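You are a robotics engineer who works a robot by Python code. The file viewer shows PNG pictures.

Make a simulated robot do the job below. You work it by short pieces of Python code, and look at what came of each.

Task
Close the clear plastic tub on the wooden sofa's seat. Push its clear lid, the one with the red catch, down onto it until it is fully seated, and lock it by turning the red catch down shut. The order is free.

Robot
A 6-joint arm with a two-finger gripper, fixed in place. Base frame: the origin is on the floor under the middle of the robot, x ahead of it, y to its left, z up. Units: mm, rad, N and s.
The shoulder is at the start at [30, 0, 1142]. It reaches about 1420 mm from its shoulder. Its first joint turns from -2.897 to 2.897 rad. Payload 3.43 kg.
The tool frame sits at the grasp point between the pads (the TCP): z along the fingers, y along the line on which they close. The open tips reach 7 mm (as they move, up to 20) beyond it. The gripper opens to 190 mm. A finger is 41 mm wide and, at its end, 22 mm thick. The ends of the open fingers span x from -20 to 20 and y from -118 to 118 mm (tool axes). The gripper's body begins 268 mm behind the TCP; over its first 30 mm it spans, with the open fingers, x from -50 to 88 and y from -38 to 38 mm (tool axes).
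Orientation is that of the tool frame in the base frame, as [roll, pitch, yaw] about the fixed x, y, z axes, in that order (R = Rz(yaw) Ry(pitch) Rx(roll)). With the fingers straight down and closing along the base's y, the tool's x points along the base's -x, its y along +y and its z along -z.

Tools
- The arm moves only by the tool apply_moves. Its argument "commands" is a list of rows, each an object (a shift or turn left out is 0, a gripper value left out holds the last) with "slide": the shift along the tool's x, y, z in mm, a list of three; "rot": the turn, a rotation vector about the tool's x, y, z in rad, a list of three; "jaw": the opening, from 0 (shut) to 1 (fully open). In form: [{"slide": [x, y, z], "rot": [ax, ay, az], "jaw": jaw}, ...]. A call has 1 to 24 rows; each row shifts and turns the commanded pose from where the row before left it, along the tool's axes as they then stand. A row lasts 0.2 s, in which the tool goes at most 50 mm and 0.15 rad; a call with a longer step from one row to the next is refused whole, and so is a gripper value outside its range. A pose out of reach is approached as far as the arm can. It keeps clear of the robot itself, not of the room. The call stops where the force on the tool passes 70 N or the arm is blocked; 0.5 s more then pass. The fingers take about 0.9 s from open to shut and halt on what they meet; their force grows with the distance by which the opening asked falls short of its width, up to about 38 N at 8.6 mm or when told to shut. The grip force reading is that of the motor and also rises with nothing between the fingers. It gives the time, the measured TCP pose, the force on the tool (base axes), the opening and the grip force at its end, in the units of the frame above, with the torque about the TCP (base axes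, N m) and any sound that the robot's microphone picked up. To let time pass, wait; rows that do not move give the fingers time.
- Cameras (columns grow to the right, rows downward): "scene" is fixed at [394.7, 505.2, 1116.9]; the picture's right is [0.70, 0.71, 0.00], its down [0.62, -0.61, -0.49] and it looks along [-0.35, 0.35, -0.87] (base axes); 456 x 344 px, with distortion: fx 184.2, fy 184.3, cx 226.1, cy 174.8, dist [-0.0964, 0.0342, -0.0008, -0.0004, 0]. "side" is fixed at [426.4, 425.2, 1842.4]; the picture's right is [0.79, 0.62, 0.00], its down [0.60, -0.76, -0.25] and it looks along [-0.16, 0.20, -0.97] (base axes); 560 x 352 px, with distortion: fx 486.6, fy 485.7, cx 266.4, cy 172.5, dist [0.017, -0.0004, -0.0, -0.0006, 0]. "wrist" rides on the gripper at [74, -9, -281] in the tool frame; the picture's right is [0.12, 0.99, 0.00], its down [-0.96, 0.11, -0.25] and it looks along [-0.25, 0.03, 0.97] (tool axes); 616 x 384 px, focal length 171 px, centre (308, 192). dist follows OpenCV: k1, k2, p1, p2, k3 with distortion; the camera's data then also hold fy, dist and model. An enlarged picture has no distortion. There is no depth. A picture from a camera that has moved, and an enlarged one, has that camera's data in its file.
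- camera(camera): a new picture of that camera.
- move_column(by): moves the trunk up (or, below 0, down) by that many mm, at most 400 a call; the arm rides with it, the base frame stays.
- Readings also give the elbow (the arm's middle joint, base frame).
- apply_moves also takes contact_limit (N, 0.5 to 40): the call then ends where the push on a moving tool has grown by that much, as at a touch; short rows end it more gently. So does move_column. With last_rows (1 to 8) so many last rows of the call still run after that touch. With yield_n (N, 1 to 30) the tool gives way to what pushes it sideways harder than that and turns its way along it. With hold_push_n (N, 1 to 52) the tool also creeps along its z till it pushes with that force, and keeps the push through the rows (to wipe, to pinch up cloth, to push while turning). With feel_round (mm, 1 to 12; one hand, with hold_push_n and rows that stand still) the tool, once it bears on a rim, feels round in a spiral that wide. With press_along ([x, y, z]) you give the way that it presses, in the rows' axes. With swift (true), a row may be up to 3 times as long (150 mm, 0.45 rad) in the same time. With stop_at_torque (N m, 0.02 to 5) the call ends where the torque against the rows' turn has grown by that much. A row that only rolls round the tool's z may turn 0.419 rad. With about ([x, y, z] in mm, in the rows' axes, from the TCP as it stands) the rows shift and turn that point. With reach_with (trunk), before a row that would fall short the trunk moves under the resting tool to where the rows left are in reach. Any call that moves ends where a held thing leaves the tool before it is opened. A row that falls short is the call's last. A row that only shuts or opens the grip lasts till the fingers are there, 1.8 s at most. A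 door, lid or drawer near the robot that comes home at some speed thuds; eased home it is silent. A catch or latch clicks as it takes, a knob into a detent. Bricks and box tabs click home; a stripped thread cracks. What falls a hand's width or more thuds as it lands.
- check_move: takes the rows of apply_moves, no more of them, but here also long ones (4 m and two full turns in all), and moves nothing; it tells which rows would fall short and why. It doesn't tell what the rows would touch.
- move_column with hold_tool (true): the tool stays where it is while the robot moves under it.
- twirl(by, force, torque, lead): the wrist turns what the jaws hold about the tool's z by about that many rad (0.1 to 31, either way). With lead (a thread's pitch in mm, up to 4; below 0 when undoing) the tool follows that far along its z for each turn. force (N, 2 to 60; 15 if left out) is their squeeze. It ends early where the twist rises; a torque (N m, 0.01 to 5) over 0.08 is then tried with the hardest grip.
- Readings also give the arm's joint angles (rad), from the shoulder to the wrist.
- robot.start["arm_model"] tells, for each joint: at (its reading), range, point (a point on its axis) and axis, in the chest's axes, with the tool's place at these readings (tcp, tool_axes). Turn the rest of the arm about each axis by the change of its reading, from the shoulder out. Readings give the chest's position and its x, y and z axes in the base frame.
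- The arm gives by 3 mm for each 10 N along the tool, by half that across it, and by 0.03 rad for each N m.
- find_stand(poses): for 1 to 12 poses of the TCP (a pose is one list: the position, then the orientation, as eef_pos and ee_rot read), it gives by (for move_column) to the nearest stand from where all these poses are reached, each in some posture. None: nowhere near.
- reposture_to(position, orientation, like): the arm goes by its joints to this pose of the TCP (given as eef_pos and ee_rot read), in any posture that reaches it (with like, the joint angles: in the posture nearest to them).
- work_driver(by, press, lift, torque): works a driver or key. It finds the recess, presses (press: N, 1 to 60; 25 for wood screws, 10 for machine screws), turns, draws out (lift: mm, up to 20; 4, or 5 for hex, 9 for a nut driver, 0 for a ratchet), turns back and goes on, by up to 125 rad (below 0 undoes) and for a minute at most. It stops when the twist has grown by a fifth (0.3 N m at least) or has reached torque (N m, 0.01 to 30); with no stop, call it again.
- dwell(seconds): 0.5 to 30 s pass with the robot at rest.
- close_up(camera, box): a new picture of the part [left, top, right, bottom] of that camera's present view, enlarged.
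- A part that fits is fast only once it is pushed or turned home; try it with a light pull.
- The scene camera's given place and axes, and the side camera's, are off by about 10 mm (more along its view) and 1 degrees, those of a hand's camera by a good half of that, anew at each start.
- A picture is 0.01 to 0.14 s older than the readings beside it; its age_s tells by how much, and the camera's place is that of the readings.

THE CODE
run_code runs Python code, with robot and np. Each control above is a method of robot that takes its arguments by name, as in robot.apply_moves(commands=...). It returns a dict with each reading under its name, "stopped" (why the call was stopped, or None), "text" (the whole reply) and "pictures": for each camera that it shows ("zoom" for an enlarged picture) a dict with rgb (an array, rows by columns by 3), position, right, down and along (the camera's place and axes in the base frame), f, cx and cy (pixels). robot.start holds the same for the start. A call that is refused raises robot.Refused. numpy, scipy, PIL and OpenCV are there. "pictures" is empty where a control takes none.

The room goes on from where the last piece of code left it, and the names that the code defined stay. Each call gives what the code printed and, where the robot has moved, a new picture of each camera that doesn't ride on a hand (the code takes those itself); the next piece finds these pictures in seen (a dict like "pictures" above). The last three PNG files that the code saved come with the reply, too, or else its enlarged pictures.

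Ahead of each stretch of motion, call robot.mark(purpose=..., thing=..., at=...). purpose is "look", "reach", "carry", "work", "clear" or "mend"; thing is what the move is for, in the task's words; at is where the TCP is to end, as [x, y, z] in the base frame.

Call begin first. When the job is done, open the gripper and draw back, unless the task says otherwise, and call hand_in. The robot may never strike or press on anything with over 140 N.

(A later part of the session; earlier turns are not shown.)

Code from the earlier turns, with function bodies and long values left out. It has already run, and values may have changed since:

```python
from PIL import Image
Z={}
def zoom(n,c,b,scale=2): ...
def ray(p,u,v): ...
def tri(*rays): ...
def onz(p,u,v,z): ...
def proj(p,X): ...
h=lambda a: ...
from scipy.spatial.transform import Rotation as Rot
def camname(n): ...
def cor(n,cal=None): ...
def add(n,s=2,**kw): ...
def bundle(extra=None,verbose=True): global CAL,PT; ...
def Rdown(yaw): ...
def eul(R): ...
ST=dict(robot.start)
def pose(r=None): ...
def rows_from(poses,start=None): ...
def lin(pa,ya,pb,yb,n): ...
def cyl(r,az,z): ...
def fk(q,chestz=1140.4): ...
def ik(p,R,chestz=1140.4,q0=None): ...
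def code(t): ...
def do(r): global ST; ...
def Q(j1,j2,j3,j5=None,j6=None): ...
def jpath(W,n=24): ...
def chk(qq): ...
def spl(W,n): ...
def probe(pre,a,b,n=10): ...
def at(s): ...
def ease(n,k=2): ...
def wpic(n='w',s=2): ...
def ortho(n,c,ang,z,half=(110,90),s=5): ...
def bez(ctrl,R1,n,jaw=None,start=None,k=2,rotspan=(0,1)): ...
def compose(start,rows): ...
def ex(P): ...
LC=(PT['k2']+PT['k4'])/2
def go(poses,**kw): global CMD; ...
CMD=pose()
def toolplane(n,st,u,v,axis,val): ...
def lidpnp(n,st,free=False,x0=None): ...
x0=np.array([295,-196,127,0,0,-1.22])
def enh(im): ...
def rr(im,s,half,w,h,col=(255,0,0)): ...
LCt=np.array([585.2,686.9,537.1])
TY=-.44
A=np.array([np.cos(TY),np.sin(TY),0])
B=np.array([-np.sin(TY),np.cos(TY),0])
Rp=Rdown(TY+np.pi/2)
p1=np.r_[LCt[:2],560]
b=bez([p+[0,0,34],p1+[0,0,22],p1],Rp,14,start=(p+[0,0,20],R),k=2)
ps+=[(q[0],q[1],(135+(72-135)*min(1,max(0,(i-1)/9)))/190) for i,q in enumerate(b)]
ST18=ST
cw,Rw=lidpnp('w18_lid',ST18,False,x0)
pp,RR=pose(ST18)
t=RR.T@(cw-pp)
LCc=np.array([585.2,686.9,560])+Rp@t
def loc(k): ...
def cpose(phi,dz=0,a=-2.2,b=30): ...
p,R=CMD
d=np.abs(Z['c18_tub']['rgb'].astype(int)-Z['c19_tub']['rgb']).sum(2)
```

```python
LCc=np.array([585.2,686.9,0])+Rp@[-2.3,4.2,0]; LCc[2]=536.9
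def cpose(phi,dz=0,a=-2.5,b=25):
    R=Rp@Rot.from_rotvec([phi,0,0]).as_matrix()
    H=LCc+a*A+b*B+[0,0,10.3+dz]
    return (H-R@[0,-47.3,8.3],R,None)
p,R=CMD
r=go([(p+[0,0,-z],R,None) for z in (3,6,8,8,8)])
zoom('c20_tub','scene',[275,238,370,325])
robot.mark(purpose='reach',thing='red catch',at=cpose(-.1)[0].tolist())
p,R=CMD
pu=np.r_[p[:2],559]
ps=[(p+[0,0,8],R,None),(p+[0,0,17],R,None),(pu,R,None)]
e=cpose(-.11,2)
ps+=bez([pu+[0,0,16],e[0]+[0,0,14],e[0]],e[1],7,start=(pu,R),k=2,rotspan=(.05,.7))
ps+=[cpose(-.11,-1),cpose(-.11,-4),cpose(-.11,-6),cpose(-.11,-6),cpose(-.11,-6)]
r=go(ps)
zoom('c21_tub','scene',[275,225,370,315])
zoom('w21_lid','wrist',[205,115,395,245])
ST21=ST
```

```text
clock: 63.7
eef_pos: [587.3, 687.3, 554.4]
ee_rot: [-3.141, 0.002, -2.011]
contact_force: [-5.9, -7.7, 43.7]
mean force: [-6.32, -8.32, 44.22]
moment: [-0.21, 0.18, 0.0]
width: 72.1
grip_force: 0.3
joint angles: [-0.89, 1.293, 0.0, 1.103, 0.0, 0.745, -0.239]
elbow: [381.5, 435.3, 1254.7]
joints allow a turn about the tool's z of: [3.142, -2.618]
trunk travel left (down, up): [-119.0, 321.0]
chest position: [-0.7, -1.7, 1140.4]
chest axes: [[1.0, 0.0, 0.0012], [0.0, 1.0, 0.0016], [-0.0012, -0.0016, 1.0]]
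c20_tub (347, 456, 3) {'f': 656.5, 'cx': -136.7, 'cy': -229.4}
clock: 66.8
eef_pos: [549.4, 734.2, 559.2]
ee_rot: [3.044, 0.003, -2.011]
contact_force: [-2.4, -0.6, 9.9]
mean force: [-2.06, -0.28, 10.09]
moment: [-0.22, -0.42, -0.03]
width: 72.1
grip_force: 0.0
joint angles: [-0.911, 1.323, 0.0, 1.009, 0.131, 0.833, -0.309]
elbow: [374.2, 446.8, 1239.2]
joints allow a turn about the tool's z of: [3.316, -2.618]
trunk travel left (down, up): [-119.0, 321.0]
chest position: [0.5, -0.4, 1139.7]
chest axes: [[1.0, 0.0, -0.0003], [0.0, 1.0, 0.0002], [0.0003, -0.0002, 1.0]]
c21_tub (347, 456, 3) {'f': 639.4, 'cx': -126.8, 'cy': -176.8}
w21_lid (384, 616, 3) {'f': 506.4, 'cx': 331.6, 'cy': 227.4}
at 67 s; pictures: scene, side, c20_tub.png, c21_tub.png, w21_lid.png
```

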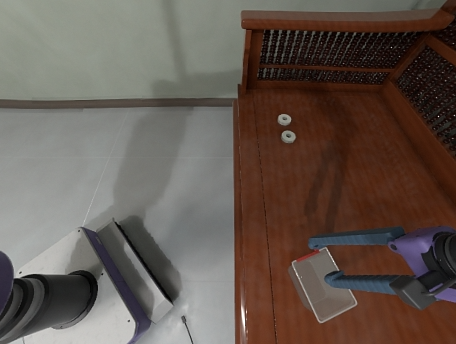

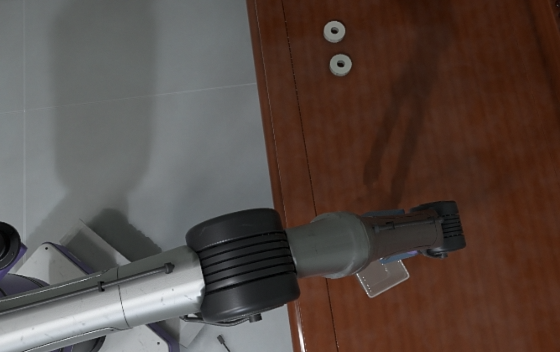

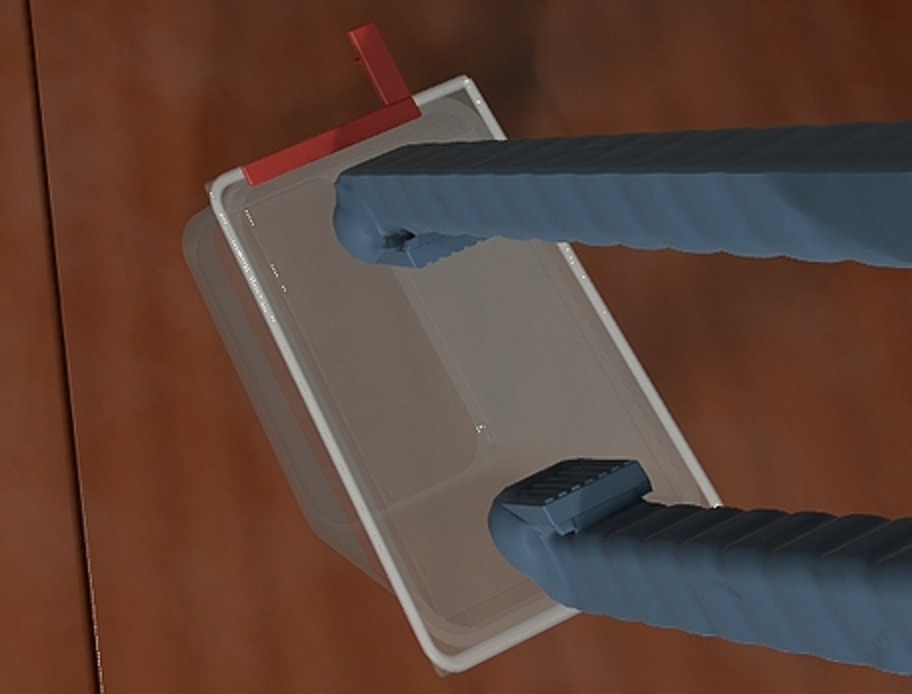

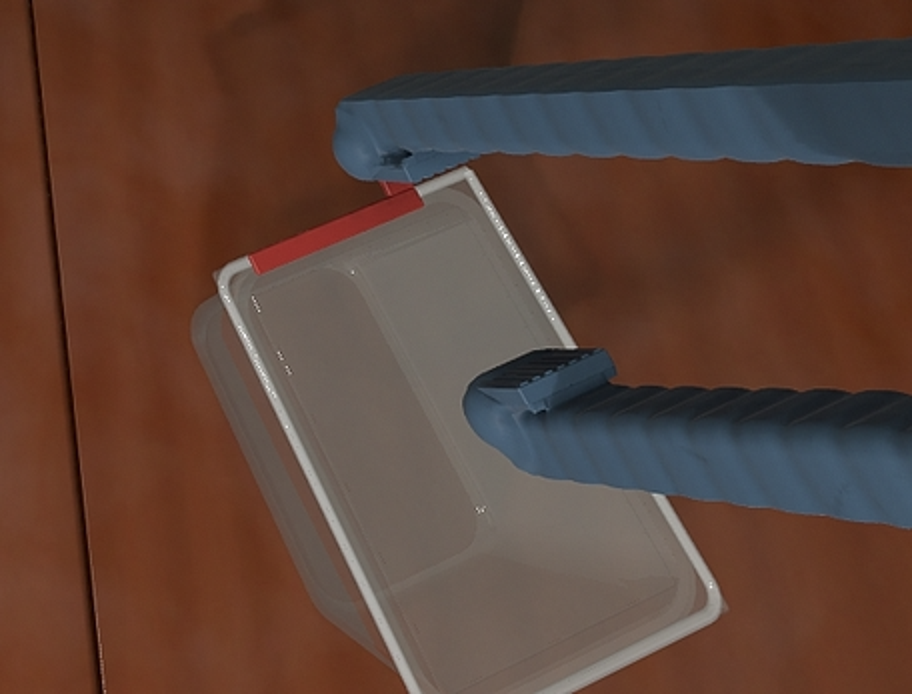

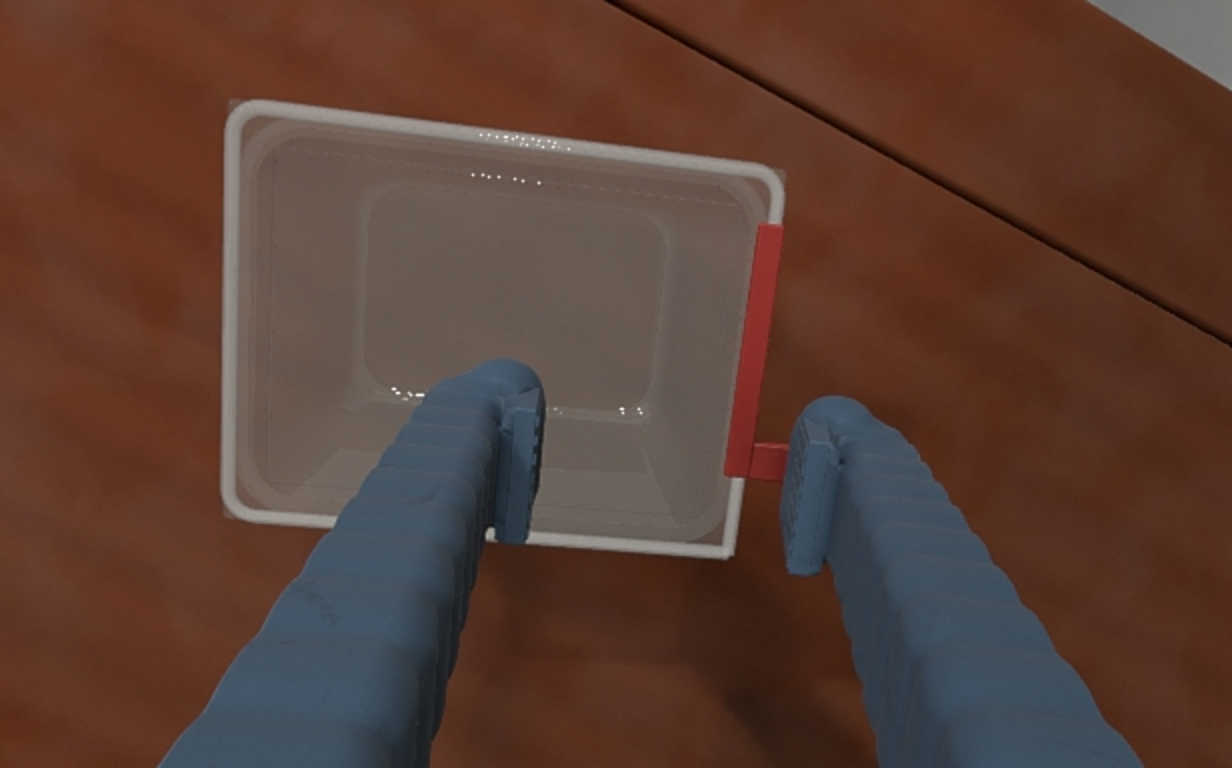

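```python
def cpose(phi,dz=-6,w=72,b=25):
    R=Rp@Rot.from_rotvec([phi,0,0]).as_matrix()
    H=LCc+(-2.5-10.3*(phi+.11))*A+b*B+[0,0,10.3+dz]
    return (H-R@[0,-(47.3+(w-72)*.515),8.3+(72-w)*.05],R,w/190)
ps=[cpose(f,-7) for f in np.linspace(-.11,.26,12)[1:]]
ps+=[cpose(.28,-7,68.8),cpose(.29,-7,68.8),cpose(.305,-7,65.6),cpose(.315,-7,65.6),cpose(.33,-7,62.4)]+[cpose(.33,-7,62.4)]*3
robot.mark(purpose='work',thing='red catch',at=ps[-1][0].tolist())
r=go(ps)
zoom('c22_tub','scene',[275,225,370,315])
zoom('w22_lid','wrist',[205,115,395,245])
zoom('w22_catch','wrist',[312,170,356,214])
ST22=ST
```

```text
clock: 70.9
eef_pos: [547.5, 737.7, 540.2]
ee_rot: [-2.813, 0.005, -2.009]
contact_force: [-4.7, 1.3, 13.1]
mean force: [-4.26, 2.1, 12.8]
moment: [-0.03, -0.01, -0.04]
width: 64.2
grip_force: 7.5
joint angles: [-1.108, 1.344, 0.0, 1.07, -0.478, 0.773, 0.328]
elbow: [285.3, 505.6, 1229.8]
joints allow a turn about the tool's z of: [2.618, -3.316]
trunk travel left (down, up): [-119.0, 321.0]
chest position: [0.1, -0.5, 1139.7]
chest axes: [[1.0, 0.0, 0.0], [0.0, 1.0, 0.0003], [0.0, -0.0003, 1.0]]
heard: click
c22_tub (347, 456, 3) {'f': 639.4, 'cx': -126.8, 'cy': -176.8}
w22_lid (384, 616, 3) {'f': 506.4, 'cx': 331.6, 'cy': 227.4}
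w22_catch (384, 616, 3) {'f': 1496.3, 'cx': 81.1, 'cy': 192.0}
at 71 s; pictures: scene, side, c22_tub.png, w22_lid.png, w22_catch.png
```

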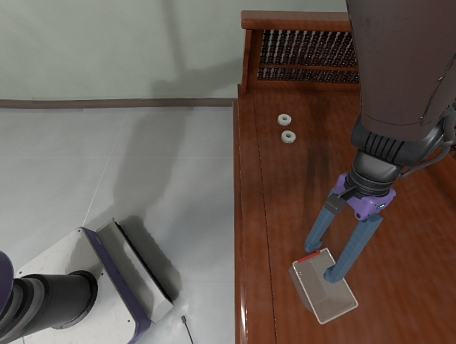

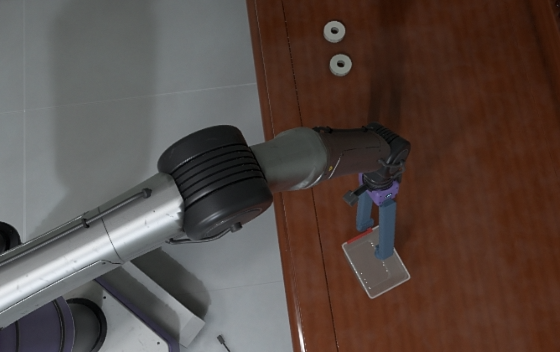

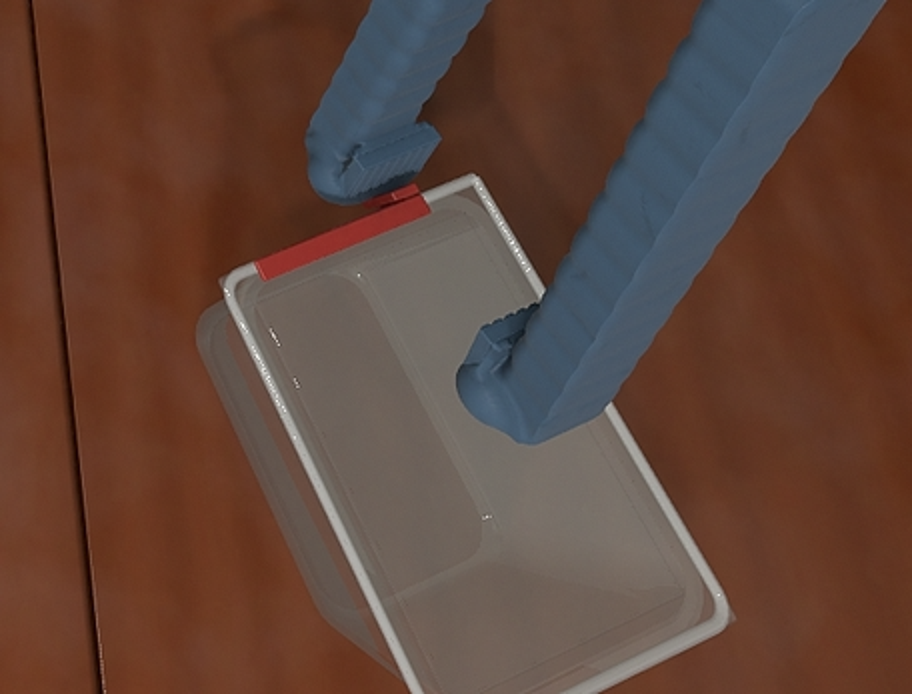

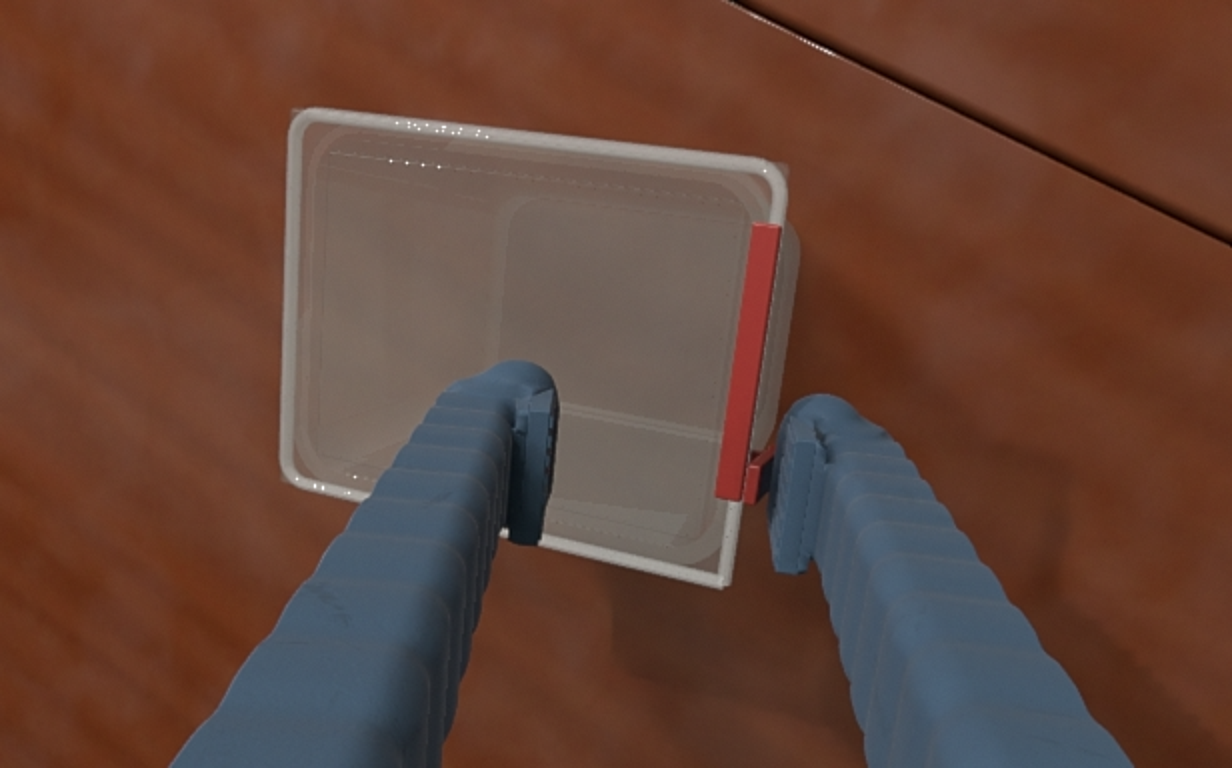

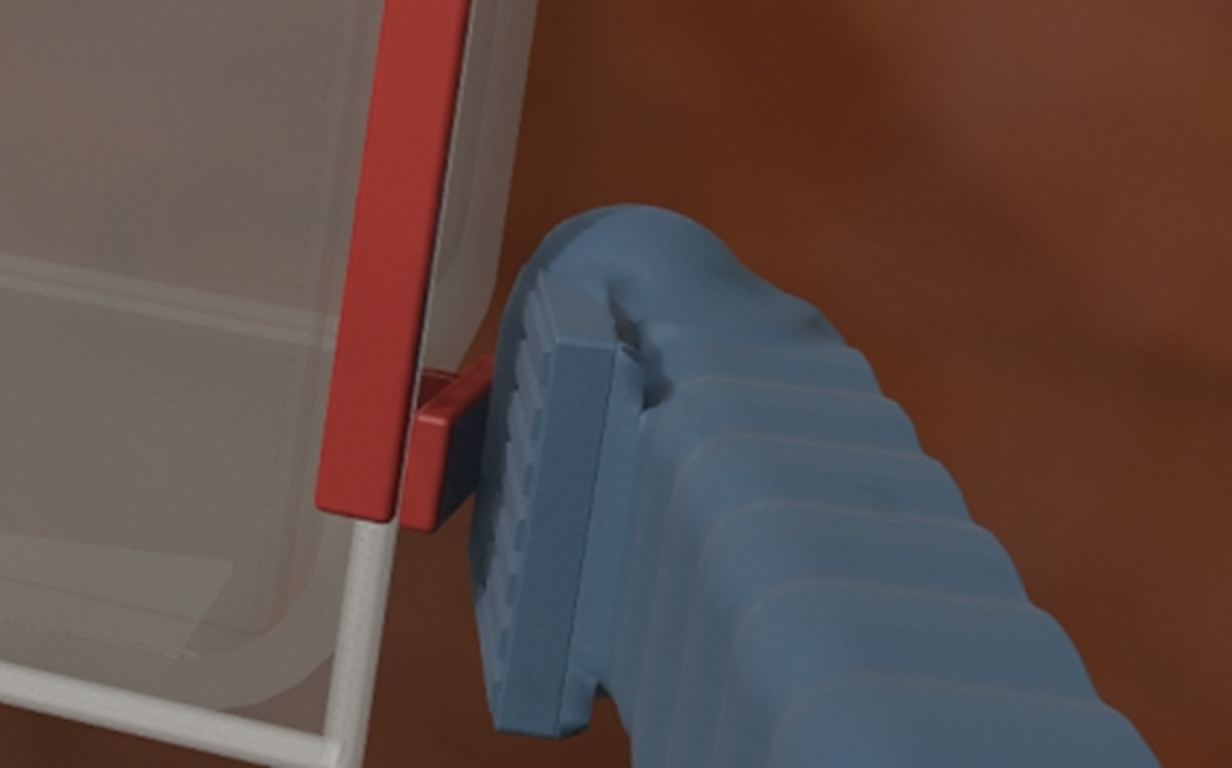

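```python
add('w22_lid',a1=(741,500),a2=(716,497),b1=(780,226),b2=(753,224),k2=(281,484),k3=(290,108),k4=(790,164))
cw,Rw=lidpnp('w22_lid',ST22,True,x0)
def lidplane(n,u,v,val):
    o,d=ray(cor(n),u/2,v/2); o=Rw.T@(o-cw); d=Rw.T@d
    return o+d*(val-o[1])/d[1]
a=lidplane('w22_catch',418,412,20.7); b=lidplane('w22_catch',484,355,20.7); print(a,b,np.degrees(np.arctan2(b[2]-a[2],b[0]-a[0])))
a=lidplane('w22_catch',435,530,32.2); b=lidplane('w22_catch',474,488,32.2); print(a,b,np.degrees(np.arctan2(b[2]-a[2],b[0]-a[0])))
```

```text
w22_lid lid [588.3 690.9 532.9] rot [-0.0077, -0.0044, -1.2302] in tool [ 25.1 -51.4  25.1] [-0.2449, 0.2667, 1.5604] rms 0.41
   edge 1 [614.4 745.8 532.4] [-35.7 -51.5  26. ]
   edge -1 [562.1 636.1 533.4] [ 85.9 -51.2  24.2]
[81.1 20.7 -5.1] [81.7 20.7 22.4] 88.88750915635448
[84.3 32.2 -4. ] [84.4 32.2 12.8] 89.4049206929682
at 71 s; pictures: none, as the robot has not moved
```

```python
pe=np.array([520,745,700.])
robot.mark(purpose='clear',thing='red catch',at=pe.tolist())
ps=[cpose(.33,-5,66),cpose(.33,-2.5,69.5),cpose(.33,1,73),cpose(.33,8,77)]
s=ps[-1]
b=bez([s[0]+[0,0,80],pe],Rp,8,start=s[:2],k=2,rotspan=(.15,1))
jw=[77,85,110,140,170,190,190,190]
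ps+=[(q[0],q[1],j/190) for q,j in zip(b,jw)]
print(robot.check_move(commands=rows_from(ps,start=CMD))['text'])
r=go(ps)
ST23=ST
zoom('c23_tub','scene',[275,238,370,328])
u=proj(cor('w22_lid')|{'position':robot.camera(camera='wrist')['pictures']['wrist']['position']},cw)
wpic('w23'); u=proj(cor('w23'),cw); print(u)
zoom('w23_lid','wrist',[int(u[0]-52),int(u[1]-36),int(u[0]+52),int(u[1]+36)])
```

```text
every row is in reach
clock: 73.8
eef_pos: [521.3, 745.1, 699.5]
ee_rot: [3.141, 0.005, -2.005]
contact_force: [0.8, 0.8, -0.4]
moment: [0.03, 0.03, -0.02]
width: 190.0
grip_force: 0.1
joint angles: [-0.988, 1.105, 0.0, 1.161, 0.0, 0.871, -0.148]
elbow: [320.2, 442.5, 1357.4]
joints allow a turn about the tool's z of: [3.142, -2.793]
trunk travel left (down, up): [-119.0, 321.0]
chest position: [0.5, -0.8, 1140.8]
chest axes: [[1.0, 0.0, -0.0009], [0.0, 1.0, 0.0], [0.0009, 0.0, 1.0]]
c23_tub (347, 456, 3) {'f': 636.1, 'cx': -125.3, 'cy': -222.2}
[277.  165.5]
w23_lid (384, 616, 3) {'f': 914.4, 'cx': 478.7, 'cy': 336.0}
at 74 s; pictures: scene, side, c23_tub.png, w23.png, w23_lid.png
```

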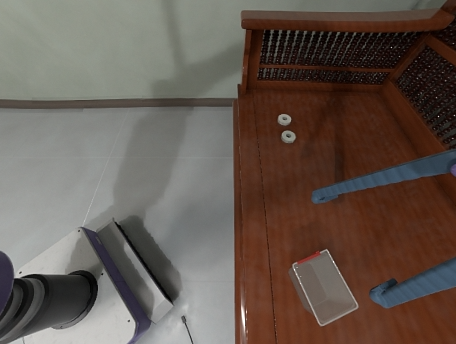

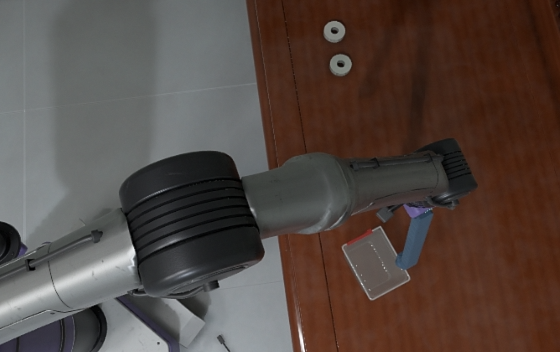

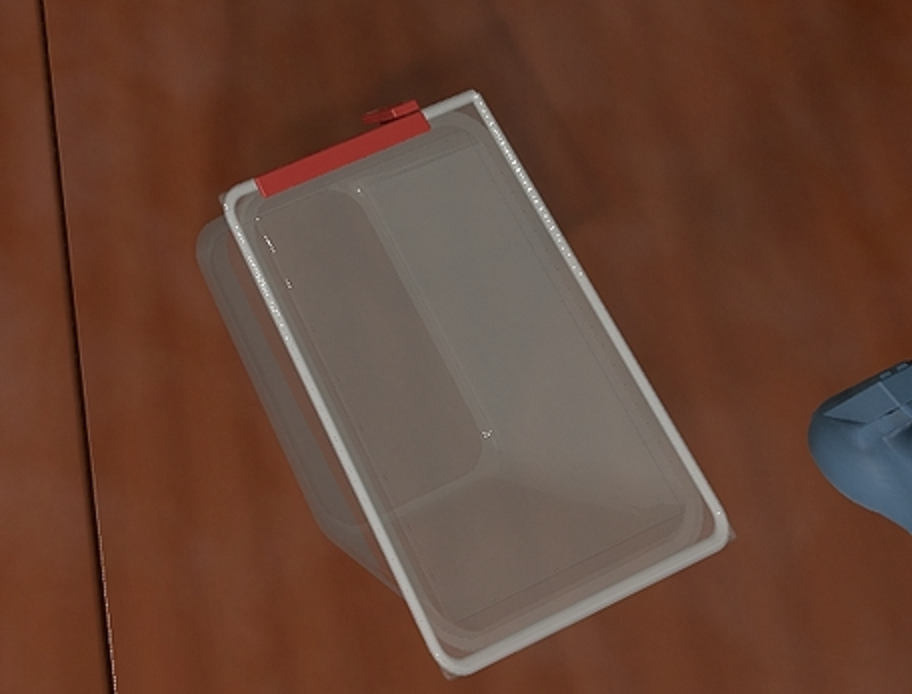

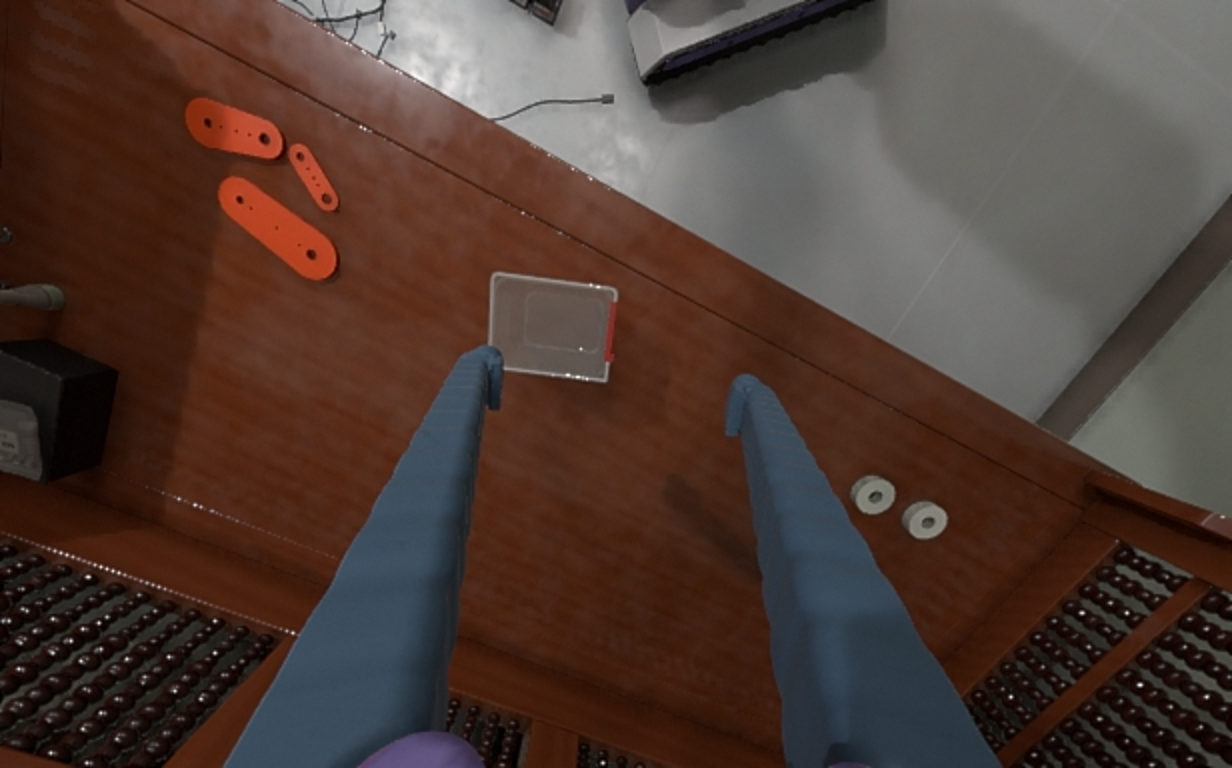

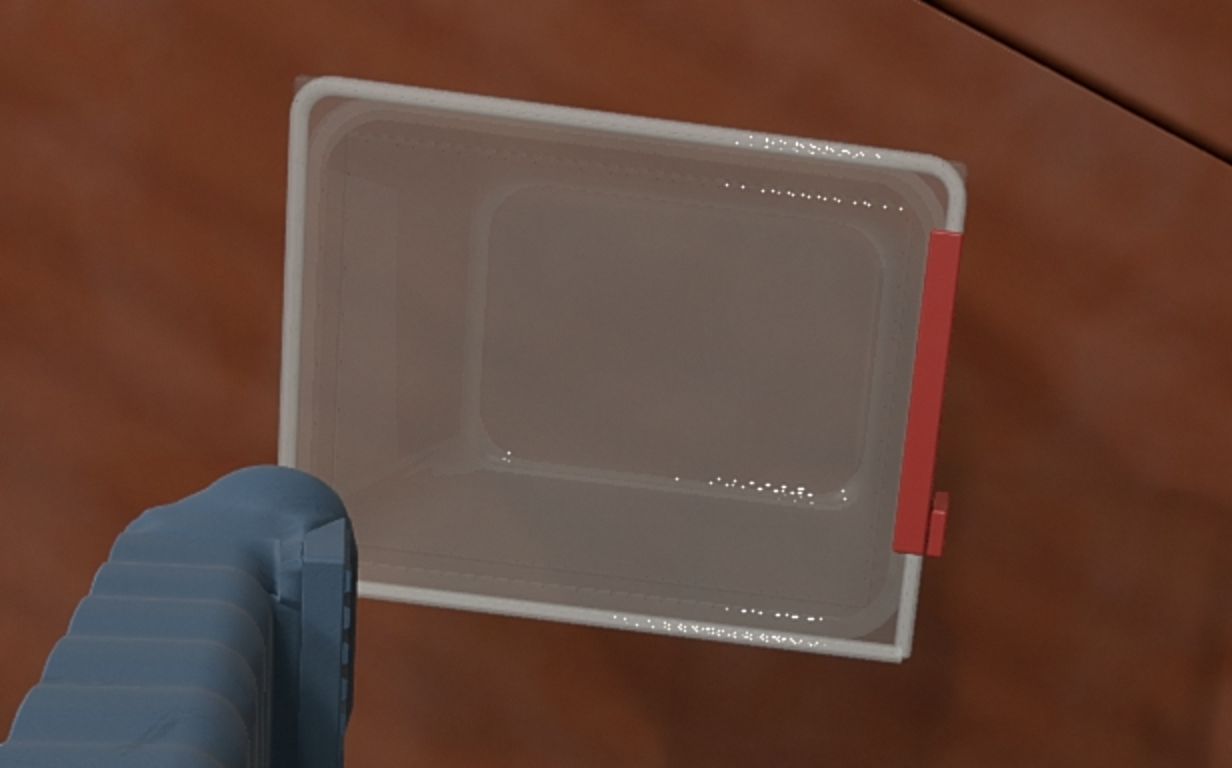

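```python
add('w23_lid',a1=(924,556),a2=(893,552),b1=(963,235),b2=(932,232),k3=(296,75),k4=(968,163))
cw,Rw=lidpnp('w23_lid',ST23,True,x0)
add('c23_tub',a1=(423,110),a2=(431,127),b1=(257,179),b2=(265,195),k2=(735,536),k3=(449,681),k4=(219,196))
cs,Rs=lidpnp('c23_tub',ST23,True,x0)
yw=np.arctan2(-Rw[1,0],-Rw[0,0]); ys=np.arctan2(-Rs[1,0],-Rs[0,0])
Image.fromarray(rr(enh(ortho('w23_lid',cw,yw,cw[2]-1.5,half=(100,80),s=6)),6,(100,80),142.5,107)).save('o1.png')
Image.fromarray(rr(enh(ortho('c23_tub',cs,ys,cs[2]-1.5,half=(100,80),s=6)),6,(100,80),142.5,107)).save('o2.png')
zoom('c23_catch','scene',[300,240,332,266])
```

```text
w23_lid lid [590.3 687.8 533.6] rot [-0.0459, 0.0302, -1.2334] in tool [ 23.8 -86.8 165.7] [0.0061, 0.0607, 1.5849] rms 0.36
   edge 1 [616.6 742.5 531.3] [-36.9 -87.6 168.3]
   edge -1 [563.9 633.  535.9] [ 84.6 -85.9 163.1]
c23_tub lid [591.4 688.  532.6] rot [-0.0168, 0.0165, -1.2286] in tool [ 23.2 -87.7 166.7] [0.0003, 0.0277, 1.5802] rms 0.39
   edge 1 [617.5 742.9 531.8] [-37.6 -88.3 167.8]
   edge -1 [565.3 633.1 533.4] [ 84.  -87.2 165.7]
c23_catch (347, 456, 3) {'f': 2210.9, 'cx': -896.6, 'cy': -804.4}
at 74 s; pictures: o1.png, o2.png, c23_catch.png
```

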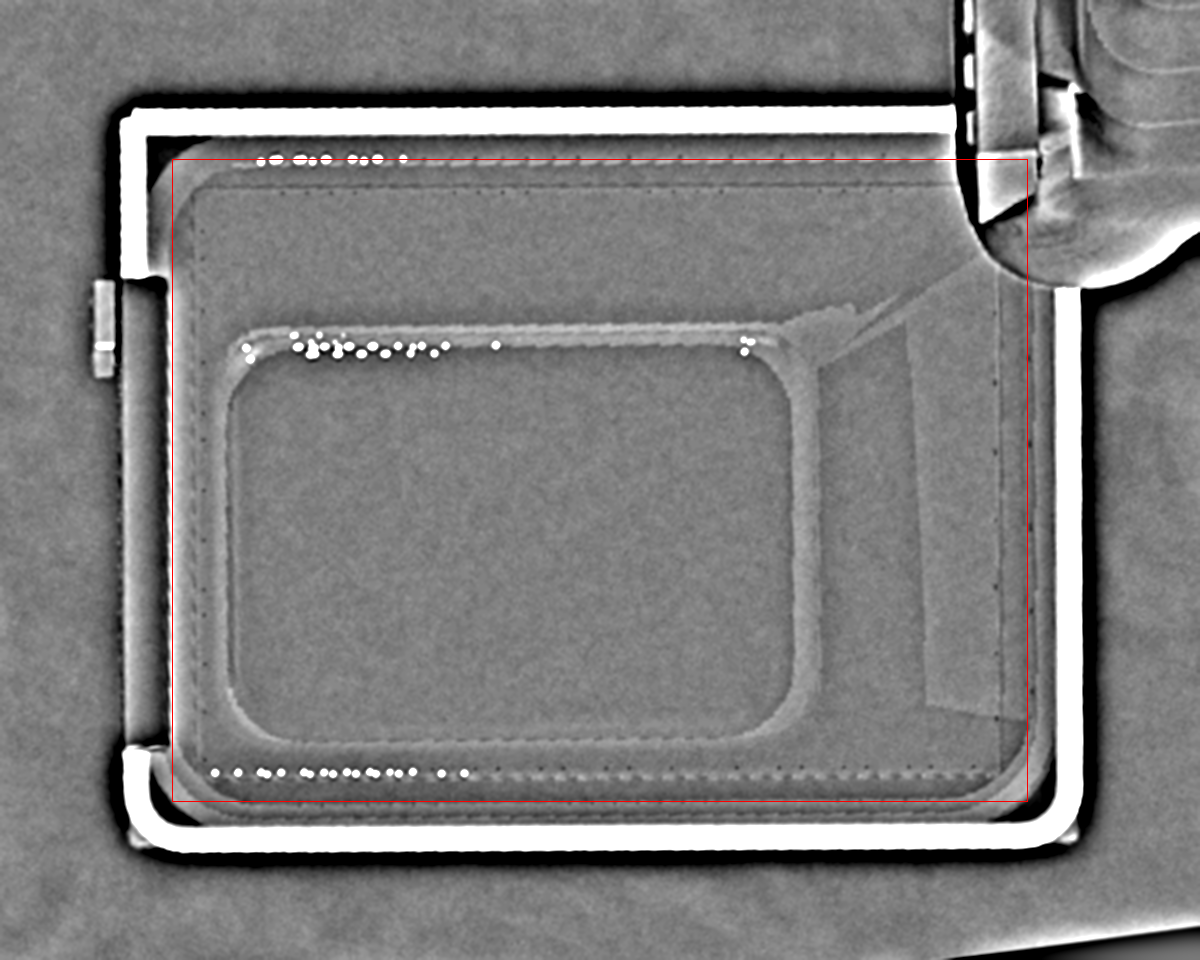

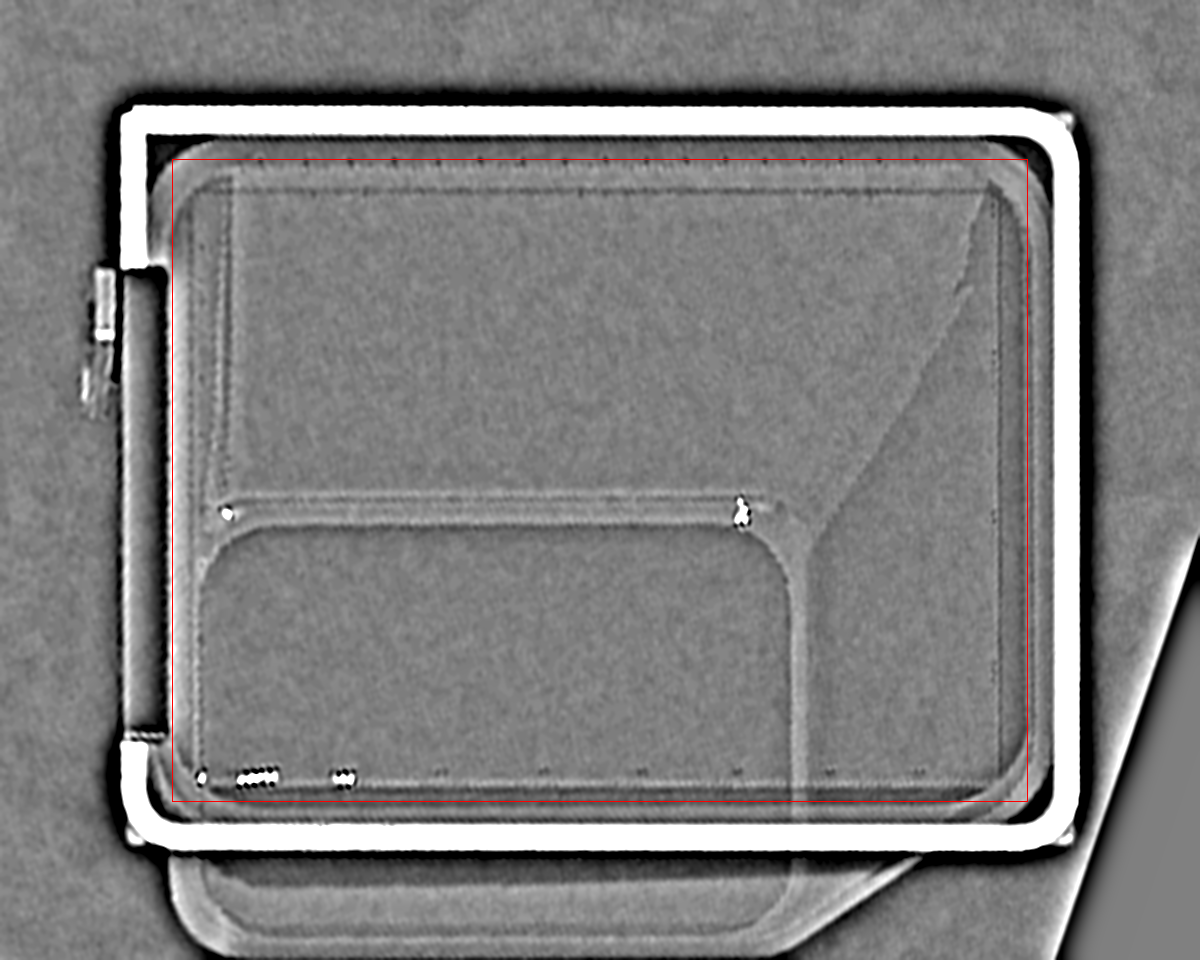

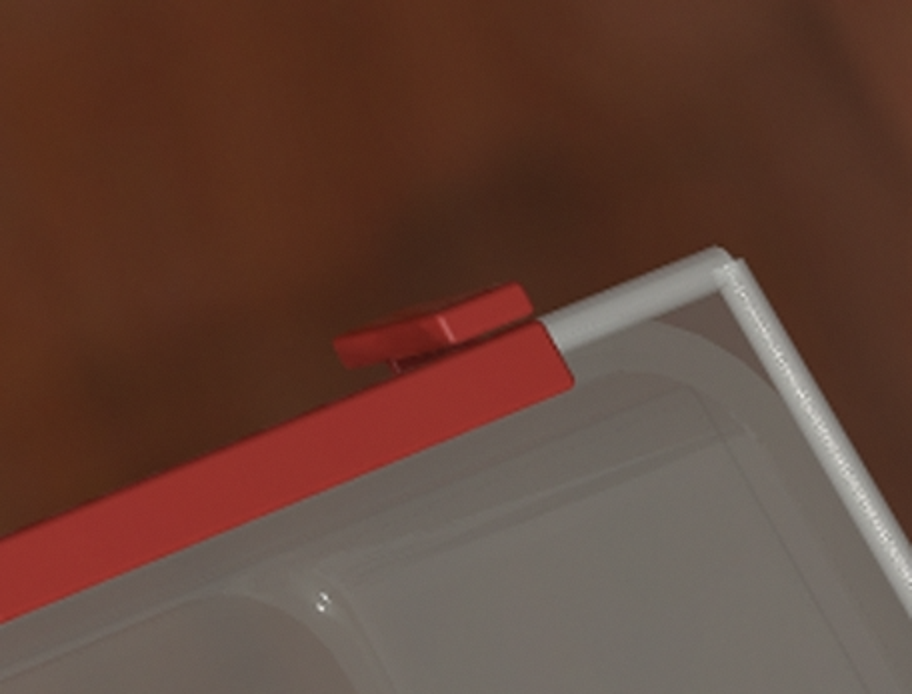

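Request:
hand_in()

```text
Handed in.
```

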